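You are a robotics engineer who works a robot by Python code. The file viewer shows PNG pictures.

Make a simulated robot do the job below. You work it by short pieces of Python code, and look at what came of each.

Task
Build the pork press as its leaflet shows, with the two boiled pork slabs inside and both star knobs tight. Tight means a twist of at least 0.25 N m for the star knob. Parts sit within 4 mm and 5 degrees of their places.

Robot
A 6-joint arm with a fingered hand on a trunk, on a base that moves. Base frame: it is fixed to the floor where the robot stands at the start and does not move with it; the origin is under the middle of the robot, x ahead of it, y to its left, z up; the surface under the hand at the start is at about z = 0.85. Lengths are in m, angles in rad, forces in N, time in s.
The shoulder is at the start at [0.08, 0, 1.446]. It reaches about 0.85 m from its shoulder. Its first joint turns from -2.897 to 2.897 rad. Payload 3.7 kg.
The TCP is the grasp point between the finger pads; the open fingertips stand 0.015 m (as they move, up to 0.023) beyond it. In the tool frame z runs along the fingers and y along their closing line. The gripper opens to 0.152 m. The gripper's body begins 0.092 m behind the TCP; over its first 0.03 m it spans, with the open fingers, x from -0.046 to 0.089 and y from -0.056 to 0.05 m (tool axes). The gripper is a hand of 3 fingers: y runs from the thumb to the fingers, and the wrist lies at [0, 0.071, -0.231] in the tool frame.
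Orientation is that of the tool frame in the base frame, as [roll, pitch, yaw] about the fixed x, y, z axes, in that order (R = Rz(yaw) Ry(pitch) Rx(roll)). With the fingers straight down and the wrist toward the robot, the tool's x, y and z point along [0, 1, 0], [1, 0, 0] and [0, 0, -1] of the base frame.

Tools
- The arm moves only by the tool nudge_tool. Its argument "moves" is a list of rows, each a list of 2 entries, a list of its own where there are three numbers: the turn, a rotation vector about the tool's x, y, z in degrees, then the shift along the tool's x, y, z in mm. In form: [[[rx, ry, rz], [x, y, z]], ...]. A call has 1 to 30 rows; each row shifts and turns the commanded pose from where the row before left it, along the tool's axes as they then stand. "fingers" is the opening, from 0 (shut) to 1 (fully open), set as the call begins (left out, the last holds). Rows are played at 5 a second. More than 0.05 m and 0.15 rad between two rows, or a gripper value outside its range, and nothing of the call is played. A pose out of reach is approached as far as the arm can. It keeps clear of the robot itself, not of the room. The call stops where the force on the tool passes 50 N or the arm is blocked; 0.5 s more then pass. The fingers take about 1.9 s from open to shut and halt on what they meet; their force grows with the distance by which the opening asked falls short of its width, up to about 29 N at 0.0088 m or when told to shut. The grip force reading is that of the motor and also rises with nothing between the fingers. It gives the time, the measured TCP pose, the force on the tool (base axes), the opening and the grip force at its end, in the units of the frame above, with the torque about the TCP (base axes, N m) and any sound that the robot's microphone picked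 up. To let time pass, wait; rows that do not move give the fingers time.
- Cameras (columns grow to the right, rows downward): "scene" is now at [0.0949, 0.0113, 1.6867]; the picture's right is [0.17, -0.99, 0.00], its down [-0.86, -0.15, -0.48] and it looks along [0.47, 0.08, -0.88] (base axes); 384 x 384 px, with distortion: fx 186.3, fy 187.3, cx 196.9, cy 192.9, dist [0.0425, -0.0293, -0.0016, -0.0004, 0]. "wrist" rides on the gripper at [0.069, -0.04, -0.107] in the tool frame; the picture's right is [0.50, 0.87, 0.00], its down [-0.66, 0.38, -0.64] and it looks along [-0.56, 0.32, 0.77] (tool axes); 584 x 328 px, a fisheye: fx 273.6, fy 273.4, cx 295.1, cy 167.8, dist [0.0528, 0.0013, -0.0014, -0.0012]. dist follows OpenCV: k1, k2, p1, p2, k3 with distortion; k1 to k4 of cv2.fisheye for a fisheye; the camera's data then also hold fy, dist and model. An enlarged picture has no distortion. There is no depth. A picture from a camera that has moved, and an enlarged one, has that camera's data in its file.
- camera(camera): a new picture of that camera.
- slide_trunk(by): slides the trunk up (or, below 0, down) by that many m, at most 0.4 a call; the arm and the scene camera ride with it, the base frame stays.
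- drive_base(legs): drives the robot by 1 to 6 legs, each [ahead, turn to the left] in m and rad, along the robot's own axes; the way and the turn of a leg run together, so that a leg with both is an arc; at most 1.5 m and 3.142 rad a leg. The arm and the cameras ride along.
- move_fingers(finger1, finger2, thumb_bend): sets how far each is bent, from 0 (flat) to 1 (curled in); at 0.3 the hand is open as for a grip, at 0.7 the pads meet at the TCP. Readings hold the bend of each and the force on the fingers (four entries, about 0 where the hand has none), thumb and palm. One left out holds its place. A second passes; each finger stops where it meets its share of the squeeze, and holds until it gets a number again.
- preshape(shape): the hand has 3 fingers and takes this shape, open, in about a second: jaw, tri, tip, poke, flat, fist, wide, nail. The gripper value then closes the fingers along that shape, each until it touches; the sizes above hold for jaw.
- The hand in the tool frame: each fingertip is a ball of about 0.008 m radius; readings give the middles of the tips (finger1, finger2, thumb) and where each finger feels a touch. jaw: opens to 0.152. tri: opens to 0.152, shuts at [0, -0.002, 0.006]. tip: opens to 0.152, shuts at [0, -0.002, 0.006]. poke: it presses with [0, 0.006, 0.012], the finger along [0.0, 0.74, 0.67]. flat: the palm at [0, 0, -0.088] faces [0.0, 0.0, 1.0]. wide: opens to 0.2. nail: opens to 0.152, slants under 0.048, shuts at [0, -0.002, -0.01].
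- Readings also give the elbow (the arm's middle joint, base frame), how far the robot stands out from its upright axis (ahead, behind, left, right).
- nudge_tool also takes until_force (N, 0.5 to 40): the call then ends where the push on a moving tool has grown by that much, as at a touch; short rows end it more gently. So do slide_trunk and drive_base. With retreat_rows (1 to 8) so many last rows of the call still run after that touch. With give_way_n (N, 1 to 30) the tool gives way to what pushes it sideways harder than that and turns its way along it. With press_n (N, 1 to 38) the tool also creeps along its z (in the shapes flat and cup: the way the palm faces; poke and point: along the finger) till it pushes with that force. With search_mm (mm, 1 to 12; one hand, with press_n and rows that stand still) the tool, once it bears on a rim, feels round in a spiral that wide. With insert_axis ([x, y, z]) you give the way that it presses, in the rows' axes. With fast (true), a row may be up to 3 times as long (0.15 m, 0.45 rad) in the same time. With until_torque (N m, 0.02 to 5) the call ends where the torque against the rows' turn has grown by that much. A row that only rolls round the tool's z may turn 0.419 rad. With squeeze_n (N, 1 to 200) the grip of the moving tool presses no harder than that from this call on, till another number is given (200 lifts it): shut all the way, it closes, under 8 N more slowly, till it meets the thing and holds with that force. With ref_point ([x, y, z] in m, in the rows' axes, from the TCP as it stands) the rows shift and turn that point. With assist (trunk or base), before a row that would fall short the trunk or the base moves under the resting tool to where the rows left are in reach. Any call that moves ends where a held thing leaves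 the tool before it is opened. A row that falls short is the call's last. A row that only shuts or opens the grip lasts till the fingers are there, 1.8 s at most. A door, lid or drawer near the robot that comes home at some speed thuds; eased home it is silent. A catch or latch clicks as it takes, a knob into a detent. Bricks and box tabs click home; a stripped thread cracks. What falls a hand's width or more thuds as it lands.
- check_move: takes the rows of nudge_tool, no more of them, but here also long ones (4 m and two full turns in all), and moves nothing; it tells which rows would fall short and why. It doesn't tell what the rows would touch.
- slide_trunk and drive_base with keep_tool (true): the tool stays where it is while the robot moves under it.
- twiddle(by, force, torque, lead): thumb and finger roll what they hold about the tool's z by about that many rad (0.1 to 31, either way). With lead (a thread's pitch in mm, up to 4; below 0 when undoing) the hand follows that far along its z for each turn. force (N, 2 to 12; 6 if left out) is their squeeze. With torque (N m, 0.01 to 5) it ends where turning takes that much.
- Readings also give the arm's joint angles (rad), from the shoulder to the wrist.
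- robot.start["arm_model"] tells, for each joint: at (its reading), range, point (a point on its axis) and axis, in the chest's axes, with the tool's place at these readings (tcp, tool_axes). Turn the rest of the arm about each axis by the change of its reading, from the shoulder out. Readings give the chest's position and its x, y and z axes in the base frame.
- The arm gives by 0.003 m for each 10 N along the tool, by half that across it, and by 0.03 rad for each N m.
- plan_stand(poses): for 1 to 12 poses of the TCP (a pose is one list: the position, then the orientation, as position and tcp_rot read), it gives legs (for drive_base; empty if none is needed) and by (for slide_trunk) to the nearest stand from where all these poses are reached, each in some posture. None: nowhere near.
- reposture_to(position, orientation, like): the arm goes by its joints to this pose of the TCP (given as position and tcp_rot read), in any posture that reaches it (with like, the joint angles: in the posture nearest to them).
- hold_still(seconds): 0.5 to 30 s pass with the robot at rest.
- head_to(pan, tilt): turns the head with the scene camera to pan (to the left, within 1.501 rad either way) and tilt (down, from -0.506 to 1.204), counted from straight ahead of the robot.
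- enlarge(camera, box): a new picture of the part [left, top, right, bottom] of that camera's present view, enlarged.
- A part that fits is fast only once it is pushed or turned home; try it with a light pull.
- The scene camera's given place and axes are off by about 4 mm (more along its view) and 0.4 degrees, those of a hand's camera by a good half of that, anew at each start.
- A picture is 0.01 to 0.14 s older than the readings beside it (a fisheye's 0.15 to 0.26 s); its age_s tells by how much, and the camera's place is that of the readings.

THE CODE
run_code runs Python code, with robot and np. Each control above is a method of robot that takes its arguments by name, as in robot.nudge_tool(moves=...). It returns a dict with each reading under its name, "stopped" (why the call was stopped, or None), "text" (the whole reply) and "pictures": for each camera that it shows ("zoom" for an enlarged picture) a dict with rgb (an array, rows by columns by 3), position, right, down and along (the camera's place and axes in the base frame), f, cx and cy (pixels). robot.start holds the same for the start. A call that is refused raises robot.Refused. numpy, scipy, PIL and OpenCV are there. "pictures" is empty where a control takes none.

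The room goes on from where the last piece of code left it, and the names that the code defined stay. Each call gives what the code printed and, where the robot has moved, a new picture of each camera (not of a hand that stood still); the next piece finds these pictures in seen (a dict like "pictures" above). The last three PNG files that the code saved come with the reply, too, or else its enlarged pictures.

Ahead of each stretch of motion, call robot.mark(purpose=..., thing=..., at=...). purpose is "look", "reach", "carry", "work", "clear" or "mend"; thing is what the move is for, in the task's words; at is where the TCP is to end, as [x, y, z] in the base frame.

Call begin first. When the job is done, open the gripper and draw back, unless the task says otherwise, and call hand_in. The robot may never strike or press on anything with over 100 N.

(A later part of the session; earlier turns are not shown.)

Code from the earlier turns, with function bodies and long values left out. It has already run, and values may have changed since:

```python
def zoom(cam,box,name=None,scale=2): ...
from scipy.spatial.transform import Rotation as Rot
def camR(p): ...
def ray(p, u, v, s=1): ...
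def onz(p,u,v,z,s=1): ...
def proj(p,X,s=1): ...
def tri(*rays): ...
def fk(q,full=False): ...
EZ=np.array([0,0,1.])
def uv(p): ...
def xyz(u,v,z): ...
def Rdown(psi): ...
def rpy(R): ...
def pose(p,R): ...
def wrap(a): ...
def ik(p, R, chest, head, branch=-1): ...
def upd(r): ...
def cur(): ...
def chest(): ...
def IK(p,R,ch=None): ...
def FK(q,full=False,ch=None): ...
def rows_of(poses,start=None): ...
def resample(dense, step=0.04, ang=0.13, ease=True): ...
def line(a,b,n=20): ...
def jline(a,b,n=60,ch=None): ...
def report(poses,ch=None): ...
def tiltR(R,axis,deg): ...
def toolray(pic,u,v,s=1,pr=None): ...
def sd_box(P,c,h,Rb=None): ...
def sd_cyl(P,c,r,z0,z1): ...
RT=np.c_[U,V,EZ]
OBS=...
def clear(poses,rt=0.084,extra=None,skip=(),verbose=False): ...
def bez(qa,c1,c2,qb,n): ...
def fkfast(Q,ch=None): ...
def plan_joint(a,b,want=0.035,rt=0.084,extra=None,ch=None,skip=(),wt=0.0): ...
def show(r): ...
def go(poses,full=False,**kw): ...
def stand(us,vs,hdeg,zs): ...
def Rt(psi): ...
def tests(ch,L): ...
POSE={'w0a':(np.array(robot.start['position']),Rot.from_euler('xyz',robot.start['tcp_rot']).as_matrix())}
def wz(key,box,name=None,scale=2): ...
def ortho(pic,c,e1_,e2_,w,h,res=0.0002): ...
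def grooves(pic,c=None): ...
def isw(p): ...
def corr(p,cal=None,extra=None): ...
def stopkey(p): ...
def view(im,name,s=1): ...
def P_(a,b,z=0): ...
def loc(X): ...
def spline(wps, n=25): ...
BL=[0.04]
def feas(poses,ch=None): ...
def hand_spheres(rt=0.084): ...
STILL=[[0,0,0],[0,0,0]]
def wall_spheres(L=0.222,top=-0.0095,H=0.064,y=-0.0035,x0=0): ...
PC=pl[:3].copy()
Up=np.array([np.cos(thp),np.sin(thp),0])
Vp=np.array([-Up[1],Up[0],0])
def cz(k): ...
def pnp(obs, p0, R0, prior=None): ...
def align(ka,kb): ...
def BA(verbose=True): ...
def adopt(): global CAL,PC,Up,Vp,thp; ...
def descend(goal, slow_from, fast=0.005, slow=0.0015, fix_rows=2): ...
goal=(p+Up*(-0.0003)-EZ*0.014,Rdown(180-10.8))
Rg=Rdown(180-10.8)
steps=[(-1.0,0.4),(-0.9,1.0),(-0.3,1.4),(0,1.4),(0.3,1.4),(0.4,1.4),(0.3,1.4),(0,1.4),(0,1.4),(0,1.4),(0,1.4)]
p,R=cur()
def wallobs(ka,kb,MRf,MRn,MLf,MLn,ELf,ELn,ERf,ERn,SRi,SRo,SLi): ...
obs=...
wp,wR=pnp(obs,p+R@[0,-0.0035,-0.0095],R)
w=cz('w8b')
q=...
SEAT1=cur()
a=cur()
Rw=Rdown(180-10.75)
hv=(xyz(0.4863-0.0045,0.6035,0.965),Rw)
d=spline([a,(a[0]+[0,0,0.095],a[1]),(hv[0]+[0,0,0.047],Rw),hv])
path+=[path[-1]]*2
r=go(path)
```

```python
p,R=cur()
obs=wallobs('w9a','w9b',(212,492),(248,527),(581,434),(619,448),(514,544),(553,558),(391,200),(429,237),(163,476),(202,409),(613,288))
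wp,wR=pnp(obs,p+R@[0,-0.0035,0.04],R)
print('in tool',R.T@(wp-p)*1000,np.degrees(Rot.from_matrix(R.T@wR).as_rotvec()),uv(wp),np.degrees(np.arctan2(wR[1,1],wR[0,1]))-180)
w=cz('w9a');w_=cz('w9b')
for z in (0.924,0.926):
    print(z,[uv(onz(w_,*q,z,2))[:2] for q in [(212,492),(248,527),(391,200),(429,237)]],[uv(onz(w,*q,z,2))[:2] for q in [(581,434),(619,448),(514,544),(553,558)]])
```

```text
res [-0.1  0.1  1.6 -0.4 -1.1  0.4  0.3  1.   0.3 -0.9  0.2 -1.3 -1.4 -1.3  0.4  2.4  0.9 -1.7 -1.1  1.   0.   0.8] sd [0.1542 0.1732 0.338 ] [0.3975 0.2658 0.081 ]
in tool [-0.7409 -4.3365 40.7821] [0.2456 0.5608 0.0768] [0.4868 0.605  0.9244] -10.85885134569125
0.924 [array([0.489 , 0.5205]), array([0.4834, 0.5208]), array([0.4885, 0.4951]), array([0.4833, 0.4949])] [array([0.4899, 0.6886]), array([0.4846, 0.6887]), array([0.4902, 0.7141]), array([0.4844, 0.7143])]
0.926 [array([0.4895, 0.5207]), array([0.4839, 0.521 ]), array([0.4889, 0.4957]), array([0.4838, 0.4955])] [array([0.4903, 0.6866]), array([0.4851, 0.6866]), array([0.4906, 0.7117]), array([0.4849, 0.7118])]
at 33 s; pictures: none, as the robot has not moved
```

```python
g=(xyz(0.482,0.605,0.908),Rdown(180-10.85))
a=cur(); d=spline([a,(g[0]+[0,0,0.04],g[1]),g])
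r=go(resample(d,step=0.015))
r=go([STILL],fingers=0.0); print(r['fingertips'])
G2=cur()
wz('w10a',[150,120,330,300]); wz('w10b',[320,0,550,20])
if r['grasp_force']>20:
    a=cur(); Rw=Rdown(180-10.85)
    hv=(P_(-0.0493-0.0055,0,0),Rw); hv[0][2]=a[0][2]+0.016+0.007
    BL[0]=0.03
    d=spline([a,(a[0]+[0,0,0.06],a[1]),(xyz(0.465,0.55,0.995),Rw),(P_(-0.0548,0.0,0.135),Rw),hv])
    print(clear(d,0.012,wall_spheres(top=-0.017),skip=('rack',)),feas(d))
    path=resample(d[:40],step=0.015,ease=False)+resample(d[39:],step=0.035); path+=[path[-1]]*3
    robot.mark(purpose='carry',thing='second long wall',at=list(map(float,hv[0]-[0,0,0.023])))
    r=go(path); print(r['fingertips'],loc(cur()[0]))
    wz('w11',[0,0,584,328],'a.png',2); wz('w11a',[150,120,330,300],'b.png',2); wz('w11b',[320,0,550,20],'c.png',2)
```

```text
stopped None | t 34.1 | uvz [0.4816 0.6041 0.9071] rot [-179.85    0.   -100.78] F [0.6, -0.4, 0.0] T [0.0, -0.02, 0.01] gap 0.0328 grip 0.0 ff [0.0, 0.0, 0.0, 0.0, 0.0, 0.0]
    ["joints allow a turn about the tool's z of: [0.524, -0.873]"]
stopped None | t 35.6 | uvz [0.4817 0.6041 0.9074] rot [-179.74    0.11 -100.78] F [-0.4, 0.2, 0.2] T [-0.01, 0.0, -0.04] gap 0.0115 grip 26.0 ff [1.3, 0.4, 0.0, 0.0, 1.6, 0.1]
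    ['mean force: [-0.15, 0.05, 0.07]', 'touch: [[0.0108, -0.0005, 0.006], [-0.0132, -0.0008, 0.0059], [0.0, -0.0072, 0.0063]]', "joints allow a turn about the tool's z of: [0.524, -0.873]"]
[[0.0109, 0.0067, 0.0059], [-0.013, 0.0067, 0.0058], [-0.0004, -0.014, 0.0067]]
{'table': (0.0042, 0), 'leaflet': (0.1424, 172), 'postR': (0.0409, 147), 'postL': (0.03, 112), 'pork': (0.0644, 0), 'clips': (0.0014, 172), 'wallF': (0.0526, 172)} (np.float64(0.181), np.float64(0.0336))
stopped None | t 39.9 | uvz [0.462  0.2539 0.9311] rot [-179.97    0.   -100.78] F [-0.9, -0.1, -1.3] T [0.03, 0.01, -0.04] gap 0.0099 grip 28.8 ff [0.1, 0.0, 0.0, 0.0, 31.2, 0.0]
    ['mean force: [0.33, 0.24, -1.28]', 'touch: [-, -, [-0.0001, -0.0072, 0.0061]]', "joints allow a turn about the tool's z of: [1.047, -0.175]"]
[[0.0049, 0.0024, 0.0034], [-0.0058, 0.0025, 0.0016], [0.0003, -0.0133, 0.0052]] [-57.5322  -0.5039  70.506 ]
at 40 s; pictures: scene, wrist, a.png, b.png, c.png
```

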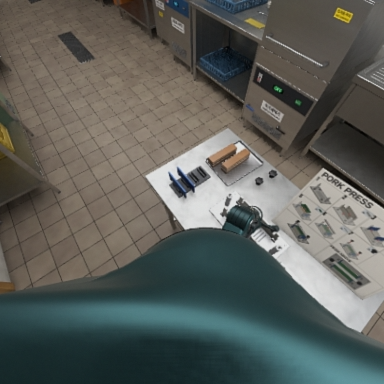

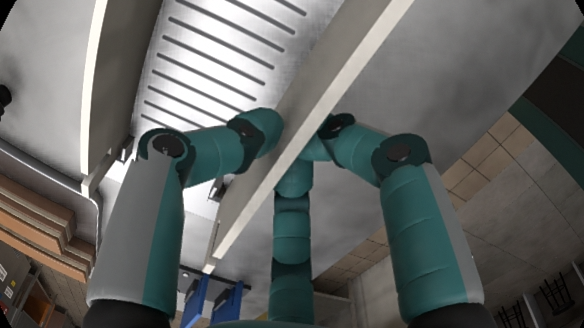

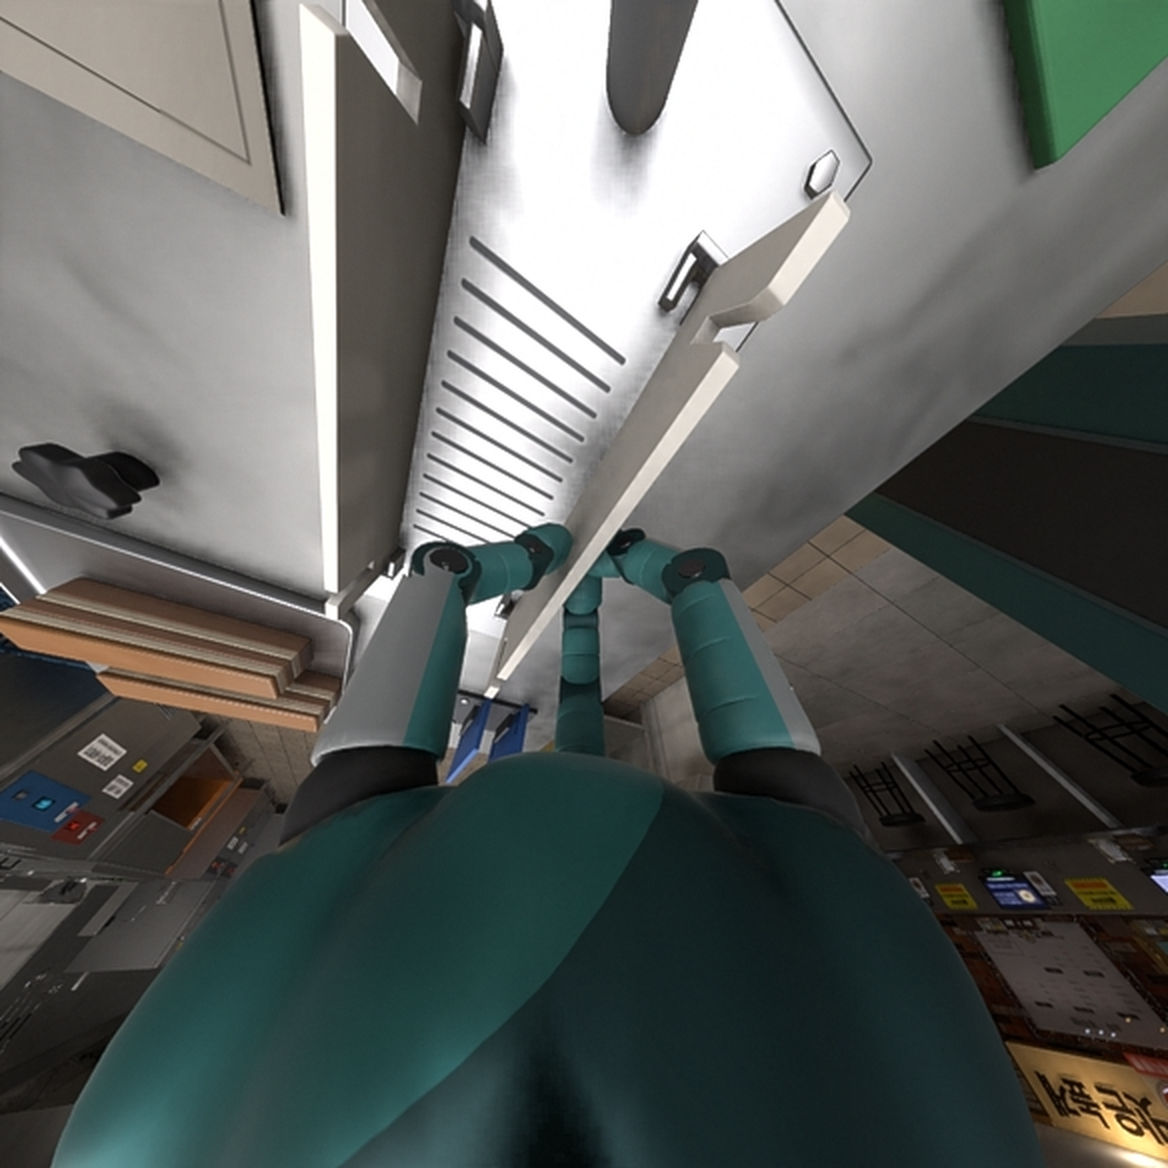

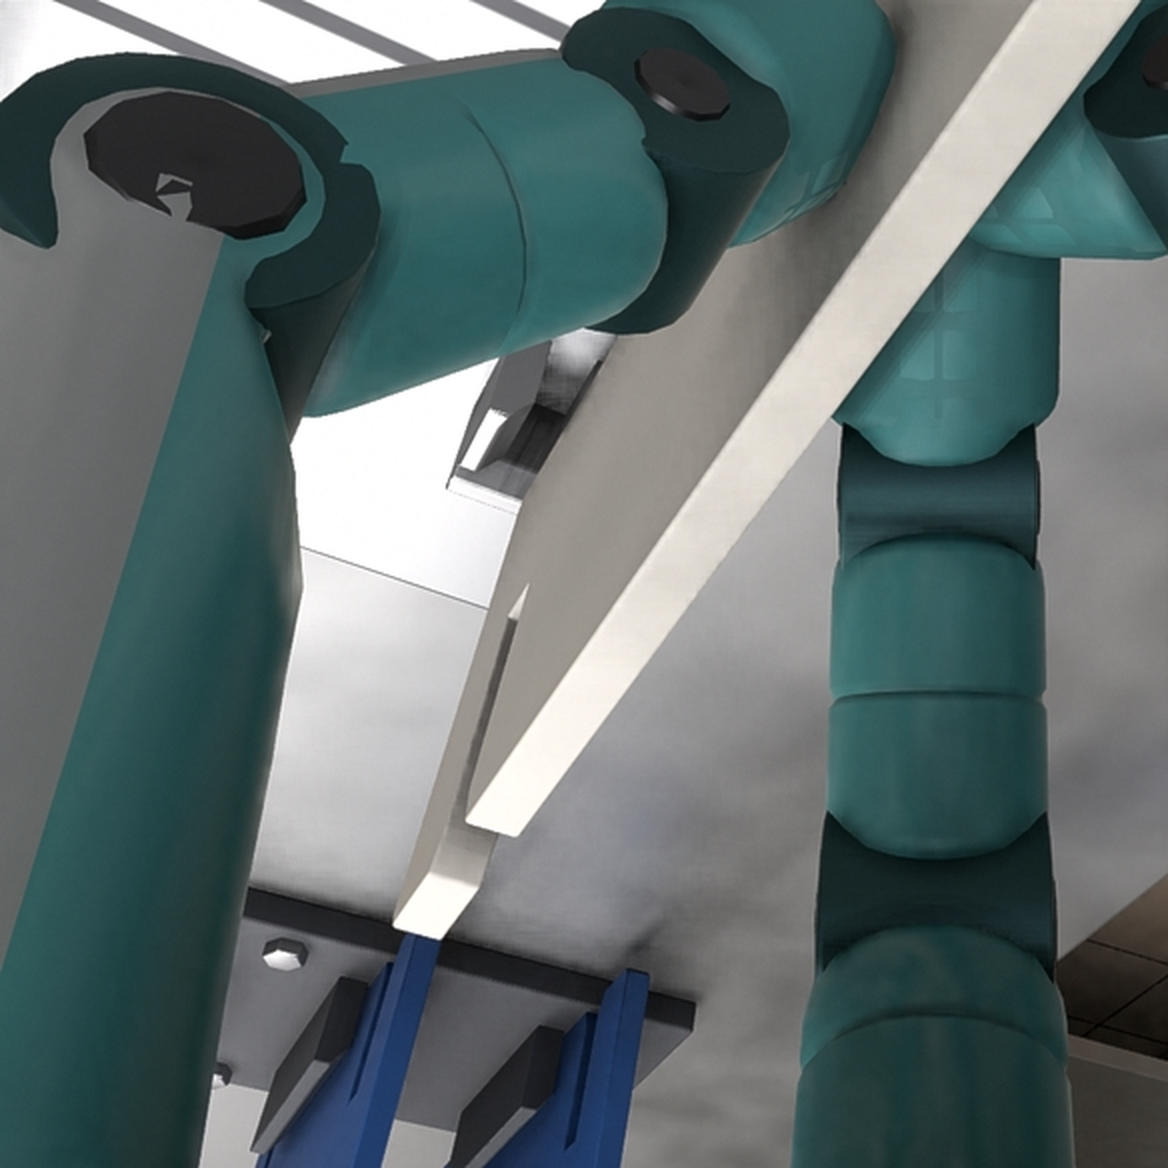

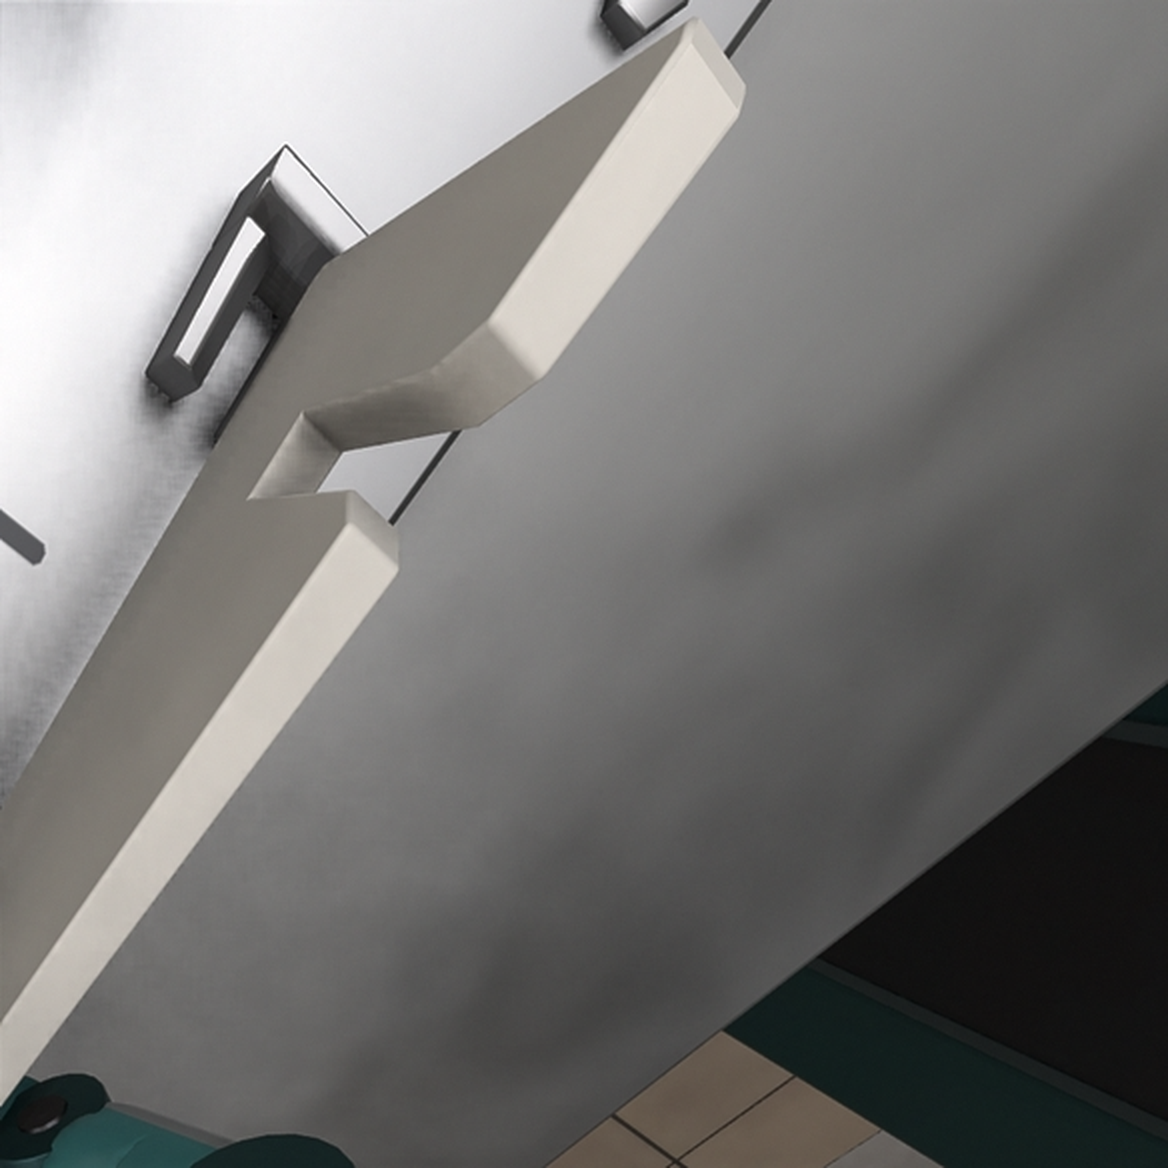

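```python
p,R=cur()
obs=wallobs('w11a','w11b',(346,522),(397,570),(466,820),(518,837),(393,925),(442,940),(689,45),(741,110),(248,500),(303,412),(528,585))
wp,wR=pnp(obs,p+R@[0,-0.0035,-0.017],R)
print('in tool',R.T@(wp-p)*1000,np.degrees(Rot.from_matrix(R.T@wR).as_rotvec()))
for m in [(111,0,64),(-111,0,64),(0,0,0)]: print(m,loc(wp+wR@np.array(m)/1000))
w=cz('w11b')
print('cheek bot',loc(onz(w,145,374,PC[2],2)))
print('R stop',loc(onz(w,287,145,PC[2]+0.016,2)))
print('L stop',loc(onz(cz('w11a'),446,488,PC[2]+0.016,2)))
```

```text
res [ 0.8 -0.1  1.7  0.3 -1.1  1.  -0.6  0.3  0.6 -1.3  0.8 -2.1 -1.7 -5.4  0.1  1.9  0.7 -1.3 -1.   1.5 -0.2  2. ] sd [0.1285 0.1234 0.1627] [0.3215 0.1309 0.067 ]
in tool [ -1.3888  -5.6502 -18.4474] [-0.713   1.3428 -0.2288]
(111, 0, 64) [ -51.9044 -111.571    27.5775]
(-111, 0, 64) [-53.3918 110.3632  22.3801]
(0, 0, 0) [-51.8965   0.8994  88.9567]
cheek bot [-40.1211 -98.8617   0.    ]
R stop [ -40.4136 -118.8915   16.    ]
L stop [-40.4015 119.7466  16.    ]
at 40 s; pictures: none, as the robot has not moved
```

```python
def about(pose_,piv,rv_world,shift=np.zeros(3)):
    p,R=pose_; Q=Rot.from_rotvec(rv_world).as_matrix(); return (piv+Q@(p-piv)+shift,Q@R)
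p,R=cur(); piv=wp+wR@[0,0,0.064]
g=about((p,R),piv,R@np.radians([0,-0.87,0]),Up*0.0035+Vp*0.0007-EZ*0.005)
path=line((p,R),g,2)[1:]; path+=[path[-1]]*3
r=go(path); print(loc(cur()[0]))
wz('w12a',[150,120,330,300],'b.png',2); wz('w12b',[320,0,550,20],'c.png',2)
```

```text
stopped None | t 41.0 | uvz [0.4673 0.2558 0.9274] rot [-179.91    0.74 -100.78] F [-0.4, -0.1, -1.0] T [-0.01, 0.04, -0.02] gap 0.0099 grip 29.3 ff [0.0, 0.0, 0.0, 0.1, 31.3, 0.0]
    ['mean force: [0.12, 0.03, -0.43]', 'touch: [-, -, [0.0002, -0.0078, 0.0059]]', "joints allow a turn about the tool's z of: [1.222, -0.175]"]
[-52.2045   1.4417  66.806 ]
at 41 s; pictures: scene, wrist, b.png, c.png
```

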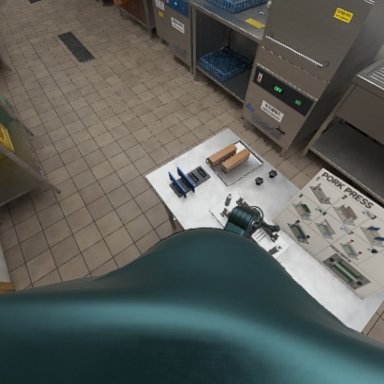

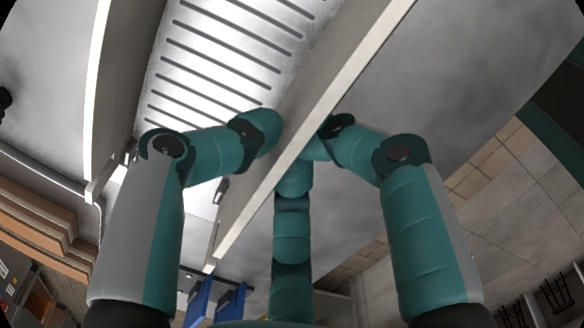

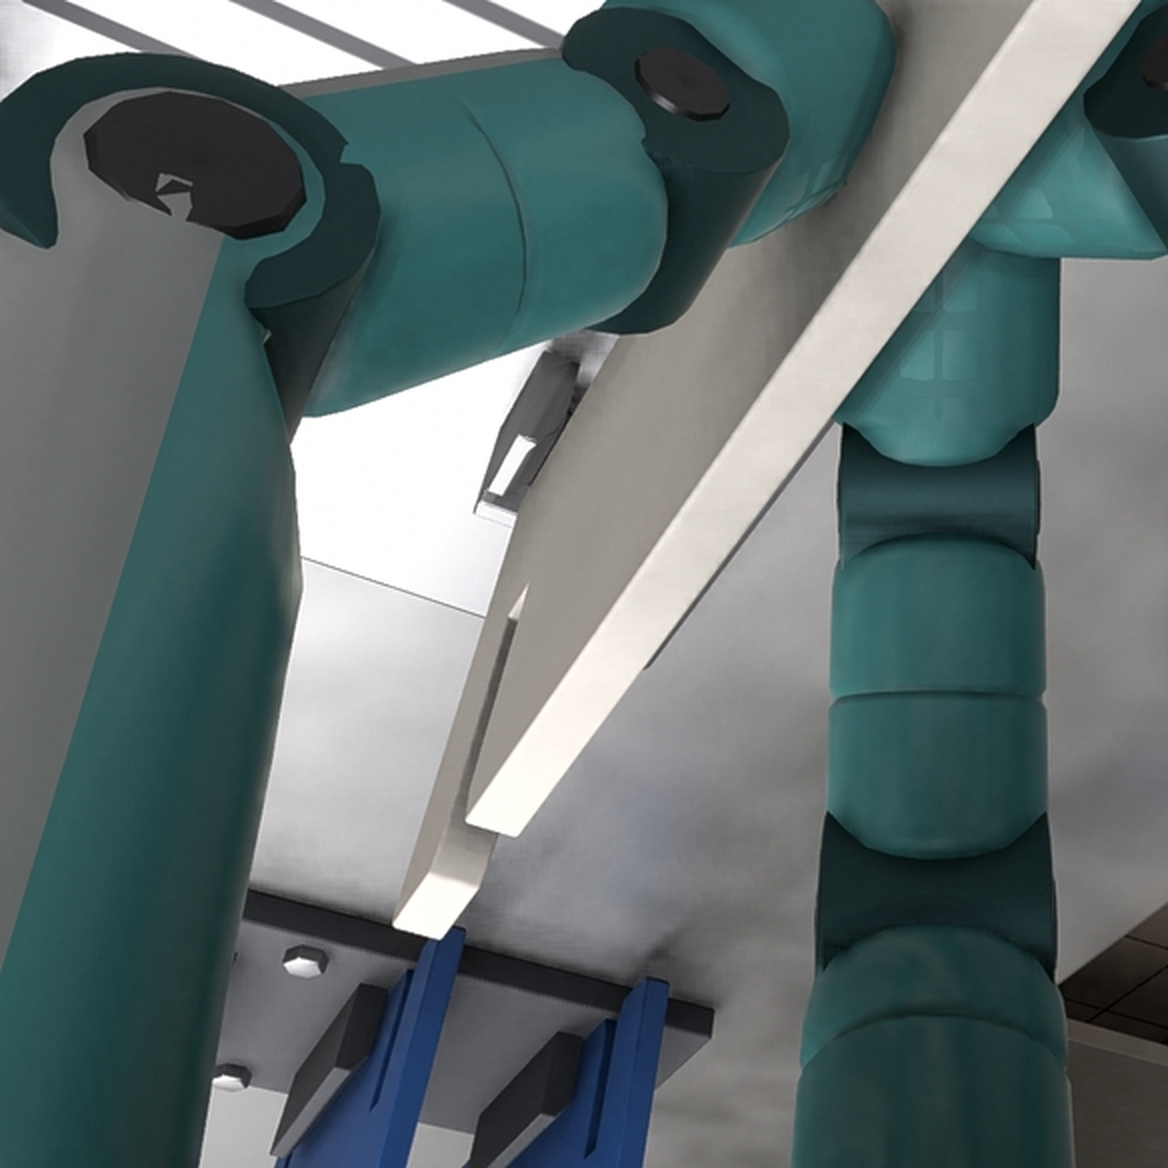

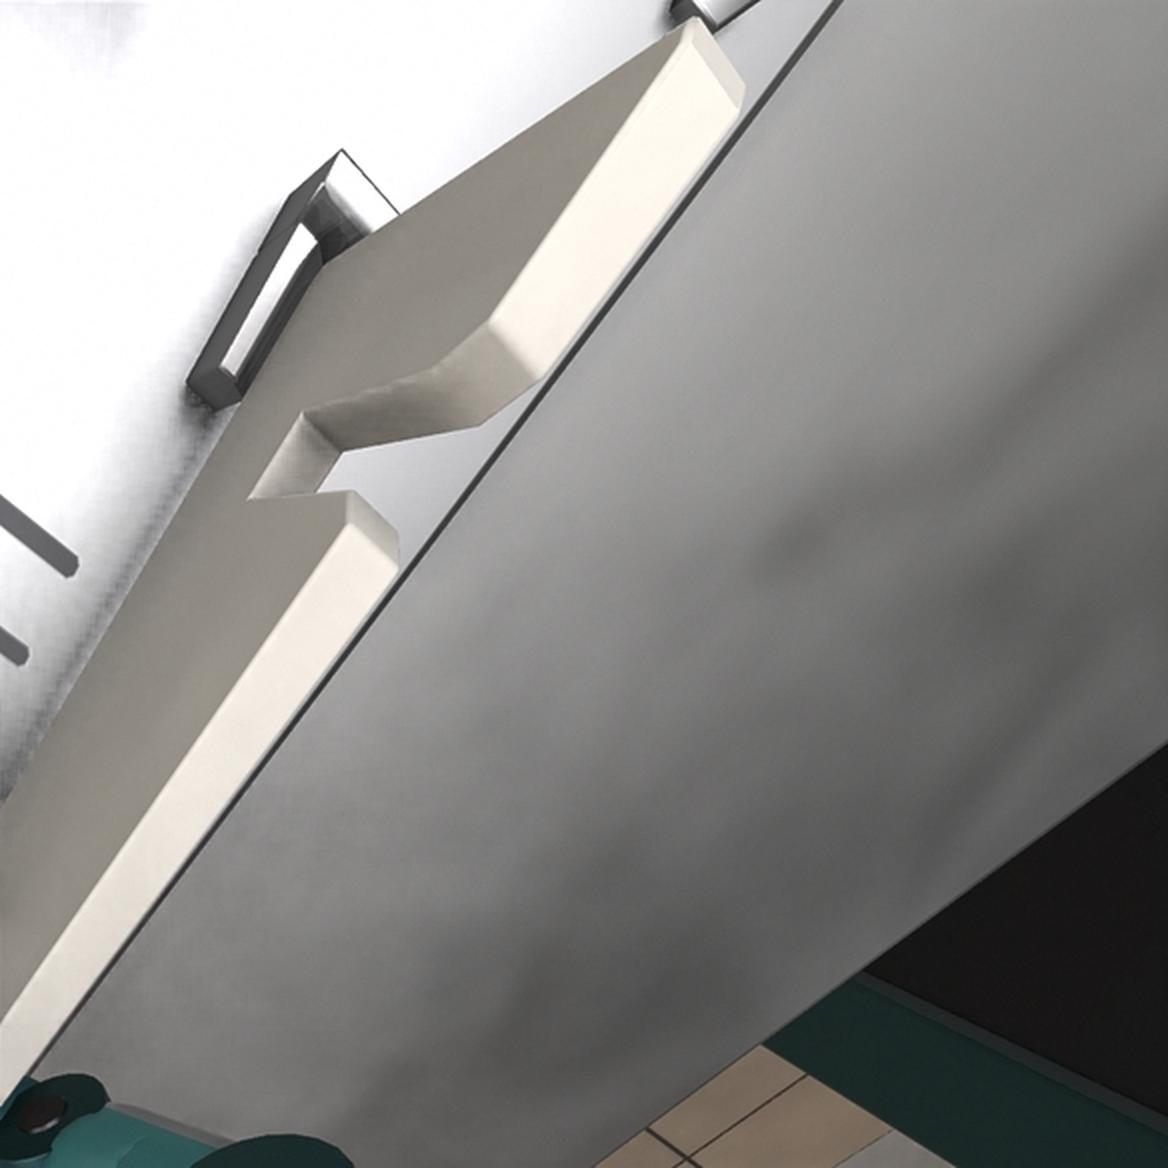

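```python
p1,R1=POSE['w11a']; Tin=(R1.T@(wp-p1),R1.T@wR)
p,R=cur(); wp=p+R@Tin[0]; wR=R@Tin[1]
for m in [(111,0,64),(-111,0,64),(0,0,0)]: print(m,loc(wp+wR@np.array(m)/1000))
w=cz('w12b')
print('cheek bot',loc(onz(w,186,383,PC[2],2)))
print('R stop',loc(onz(w,342,149,PC[2]+0.016,2)))
print('L stop',loc(onz(cz('w12a'),474,512,PC[2]+0.016,2)))
```

```text
(111, 0, 64) [ -46.5352 -109.0579   22.4424]
(-111, 0, 64) [-48.0175 112.9251  20.1297]
(0, 0, 0) [-46.5866   2.6049  85.2788]
cheek bot [-39.8504 -98.9097   0.    ]
R stop [ -40.0361 -118.8887   16.    ]
L stop [-40.0111 119.74    16.    ]
at 41 s; pictures: none, as the robot has not moved
```

```python
p,R=cur()
goal=(p+Up*(-0.0013)+Vp*(-0.0014)-EZ*0.026,R)
path=descend(goal,p[2],slow=0.0017,fix_rows=2)
r=go(path,until_force=9)
r=upd(robot.hold_still(seconds=0.5)); show(r); print(loc(cur()[0]))
wz('w13a',[150,120,330,300],'b.png',2); wz('w13b',[320,0,550,20],'c.png',2)
```

```text
stopped stopped in row 11: the force on the tool changed by as much as was asked; the commanded pose now lies on the row's line, as far along as the tool got | t 43.8 | uvz [0.4662 0.2538 0.9146] rot [ 180.02    0.74 -100.78] F [-0.7, -0.8, -1.2] T [0.0, 0.02, 0.02] gap 0.0104 grip 28.9 ff [0.0, 0.1, 0.1, 0.0, 31.9, 0.0]
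    ['touch: [-, -, [0.0001, -0.009, 0.0056]]', "joints allow a turn about the tool's z of: [1.222, -0.175]", "stopped in row 11: the force on the tool changed by as much as was asked; the commanded pose now lies on the row's line, as far along as the tool got"]
stopped None | t 44.3 | uvz [0.4662 0.2536 0.9149] rot [ 179.85    0.86 -100.78] F [-0.5, -0.2, -0.5] T [0.03, 0.03, -0.01] gap 0.0104 grip 28.9 ff [0.0, 0.0, 0.0, 0.0, 32.1, 0.1]
[-53.298   -0.8065  54.306 ]
at 44 s; pictures: scene, wrist, b.png, c.png
```

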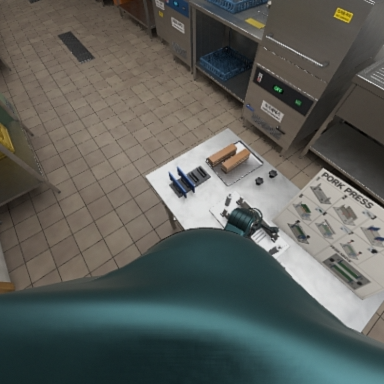

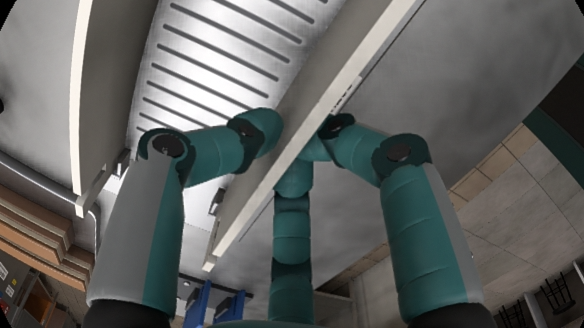

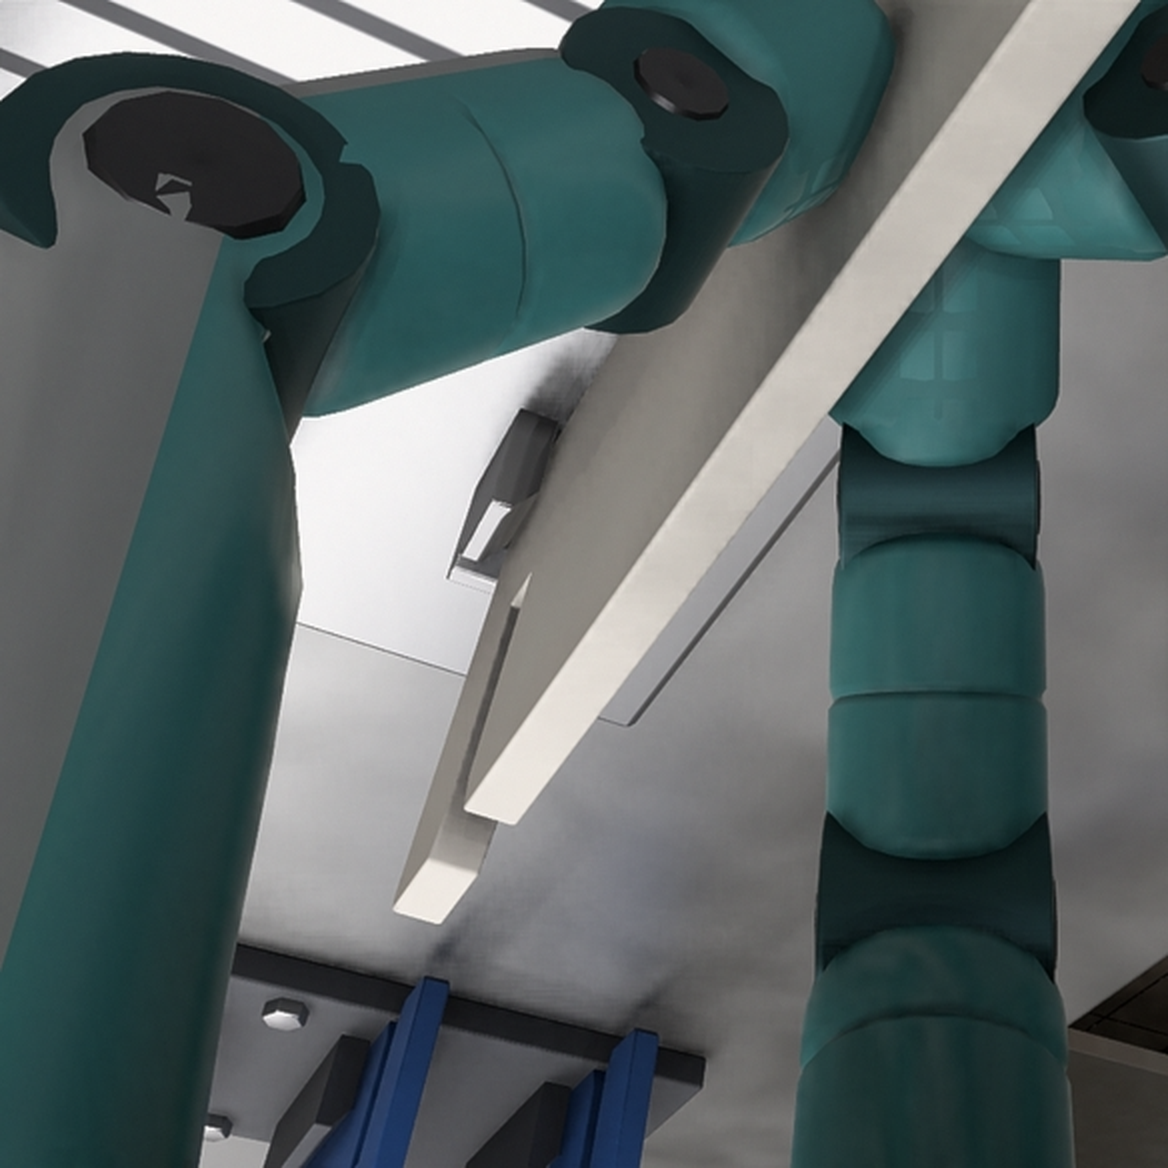

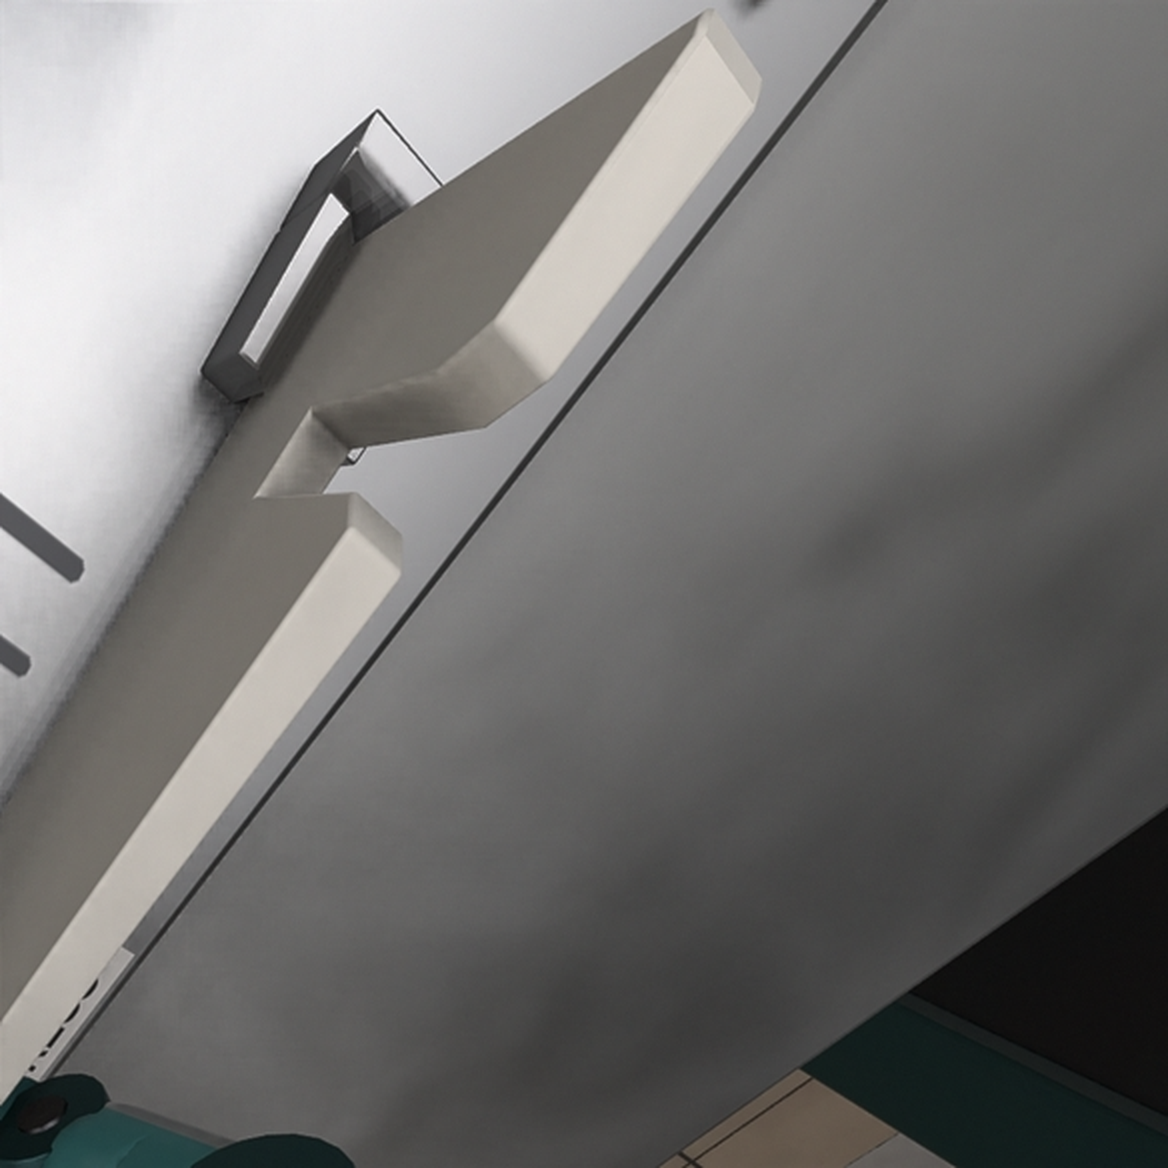

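```python
p,R=cur()
obs=wallobs('w13a','w13b',(349,526),(401,577),(464,809),(516,825),(393,910),(441,924),(704,37),(757,103),(253,498),(311,407),(531,571))
wp,wR=pnp(obs,p+R@[0,-0.0035,-0.017],R)
print('in tool',R.T@(wp-p)*1000,np.degrees(Rot.from_matrix(R.T@wR).as_rotvec()))
for m in [(111,0,64),(-111,0,64),(0,0,0)]: print(m,loc(wp+wR@np.array(m)/1000))
w=cz('w13b')
print('cheek bot',loc(onz(w,201,371,PC[2],2)))
print('R stop',loc(onz(w,379,109,PC[2]+0.016,2)))
print('L stop',loc(onz(cz('w13a'),446,578,PC[2]+0.016,2)))
```

```text
res [ 0.2  0.2  1.1 -0.4 -0.8  0.5 -0.5  0.6  0.7 -1.6  1.1 -1.7 -1.5 -5.   0.5  3.   1.2 -1.3 -1.2  2.2 -0.8  3.5] sd [0.1254 0.1118 0.1667] [0.3587 0.1284 0.0694]
in tool [ -1.5625  -7.1841 -18.1475] [-1.2137  2.4132 -0.0634]
(111, 0, 64) [ -47.115  -112.1957   11.5054]
(-111, 0, 64) [-48.0554 109.7208   5.4901]
(0, 0, 0) [-46.0702   0.5026  72.4561]
cheek bot [-39.2185 -99.1224   0.    ]
R stop [ -39.4873 -119.2011   16.    ]
L stop [-39.2321 120.6703  16.    ]
at 44 s; pictures: none, as the robot has not moved
```

```python
p,R=cur(); Rg=Rdown(180-10.8)
steps=[(0.9,0.4),(0.6,1.2),(0,1.4),(0,1.4),(0,1.4),(0,1.4),(0,1.4),(0,1.4),(0,1.4),(0,1.4),(0,1.4)]
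path=[]; q=p.copy()
for b,dn in steps: q=q+Vp*b/1000-EZ*dn/1000-Up*0.00004; path.append((q,R))
r=go(path,until_force=13)
r=upd(robot.hold_still(seconds=0.5)); show(r); print(loc(cur()[0]))
wz('w13a',[150,120,330,300],'b.png',2); wz('w13b',[320,0,550,20],'c.png',2)
```

```text
stopped stopped in row 10: the force on the tool changed by as much as was asked; the commanded pose now lies on the row's line, as far along as the tool got | t 46.8 | uvz [0.465  0.2537 0.9095] rot [-179.79    0.86 -100.96] F [-0.6, -0.4, 0.6] T [0.03, 0.02, -0.01] gap 0.0105 grip 29.4 ff [0.0, 0.0, 0.1, 0.1, 32.7, 0.1]
    ['touch: [-, -, [-0.0001, -0.0096, 0.0063]]', "joints allow a turn about the tool's z of: [1.222, -0.175]", "stopped in row 10: the force on the tool changed by as much as was asked; the commanded pose now lies on the row's line, as far along as the tool got"]
stopped None | t 47.3 | uvz [0.4651 0.2539 0.9095] rot [-179.79    0.86 -100.84] F [-2.1, -0.6, 1.3] T [0.01, 0.04, -0.02] gap 0.0105 grip 28.8 ff [0.0, 0.1, 0.0, 0.1, 32.8, 0.0]
[-54.3747  -0.5052  48.906 ]
at 47 s; pictures: scene, wrist, b.png, c.png
```

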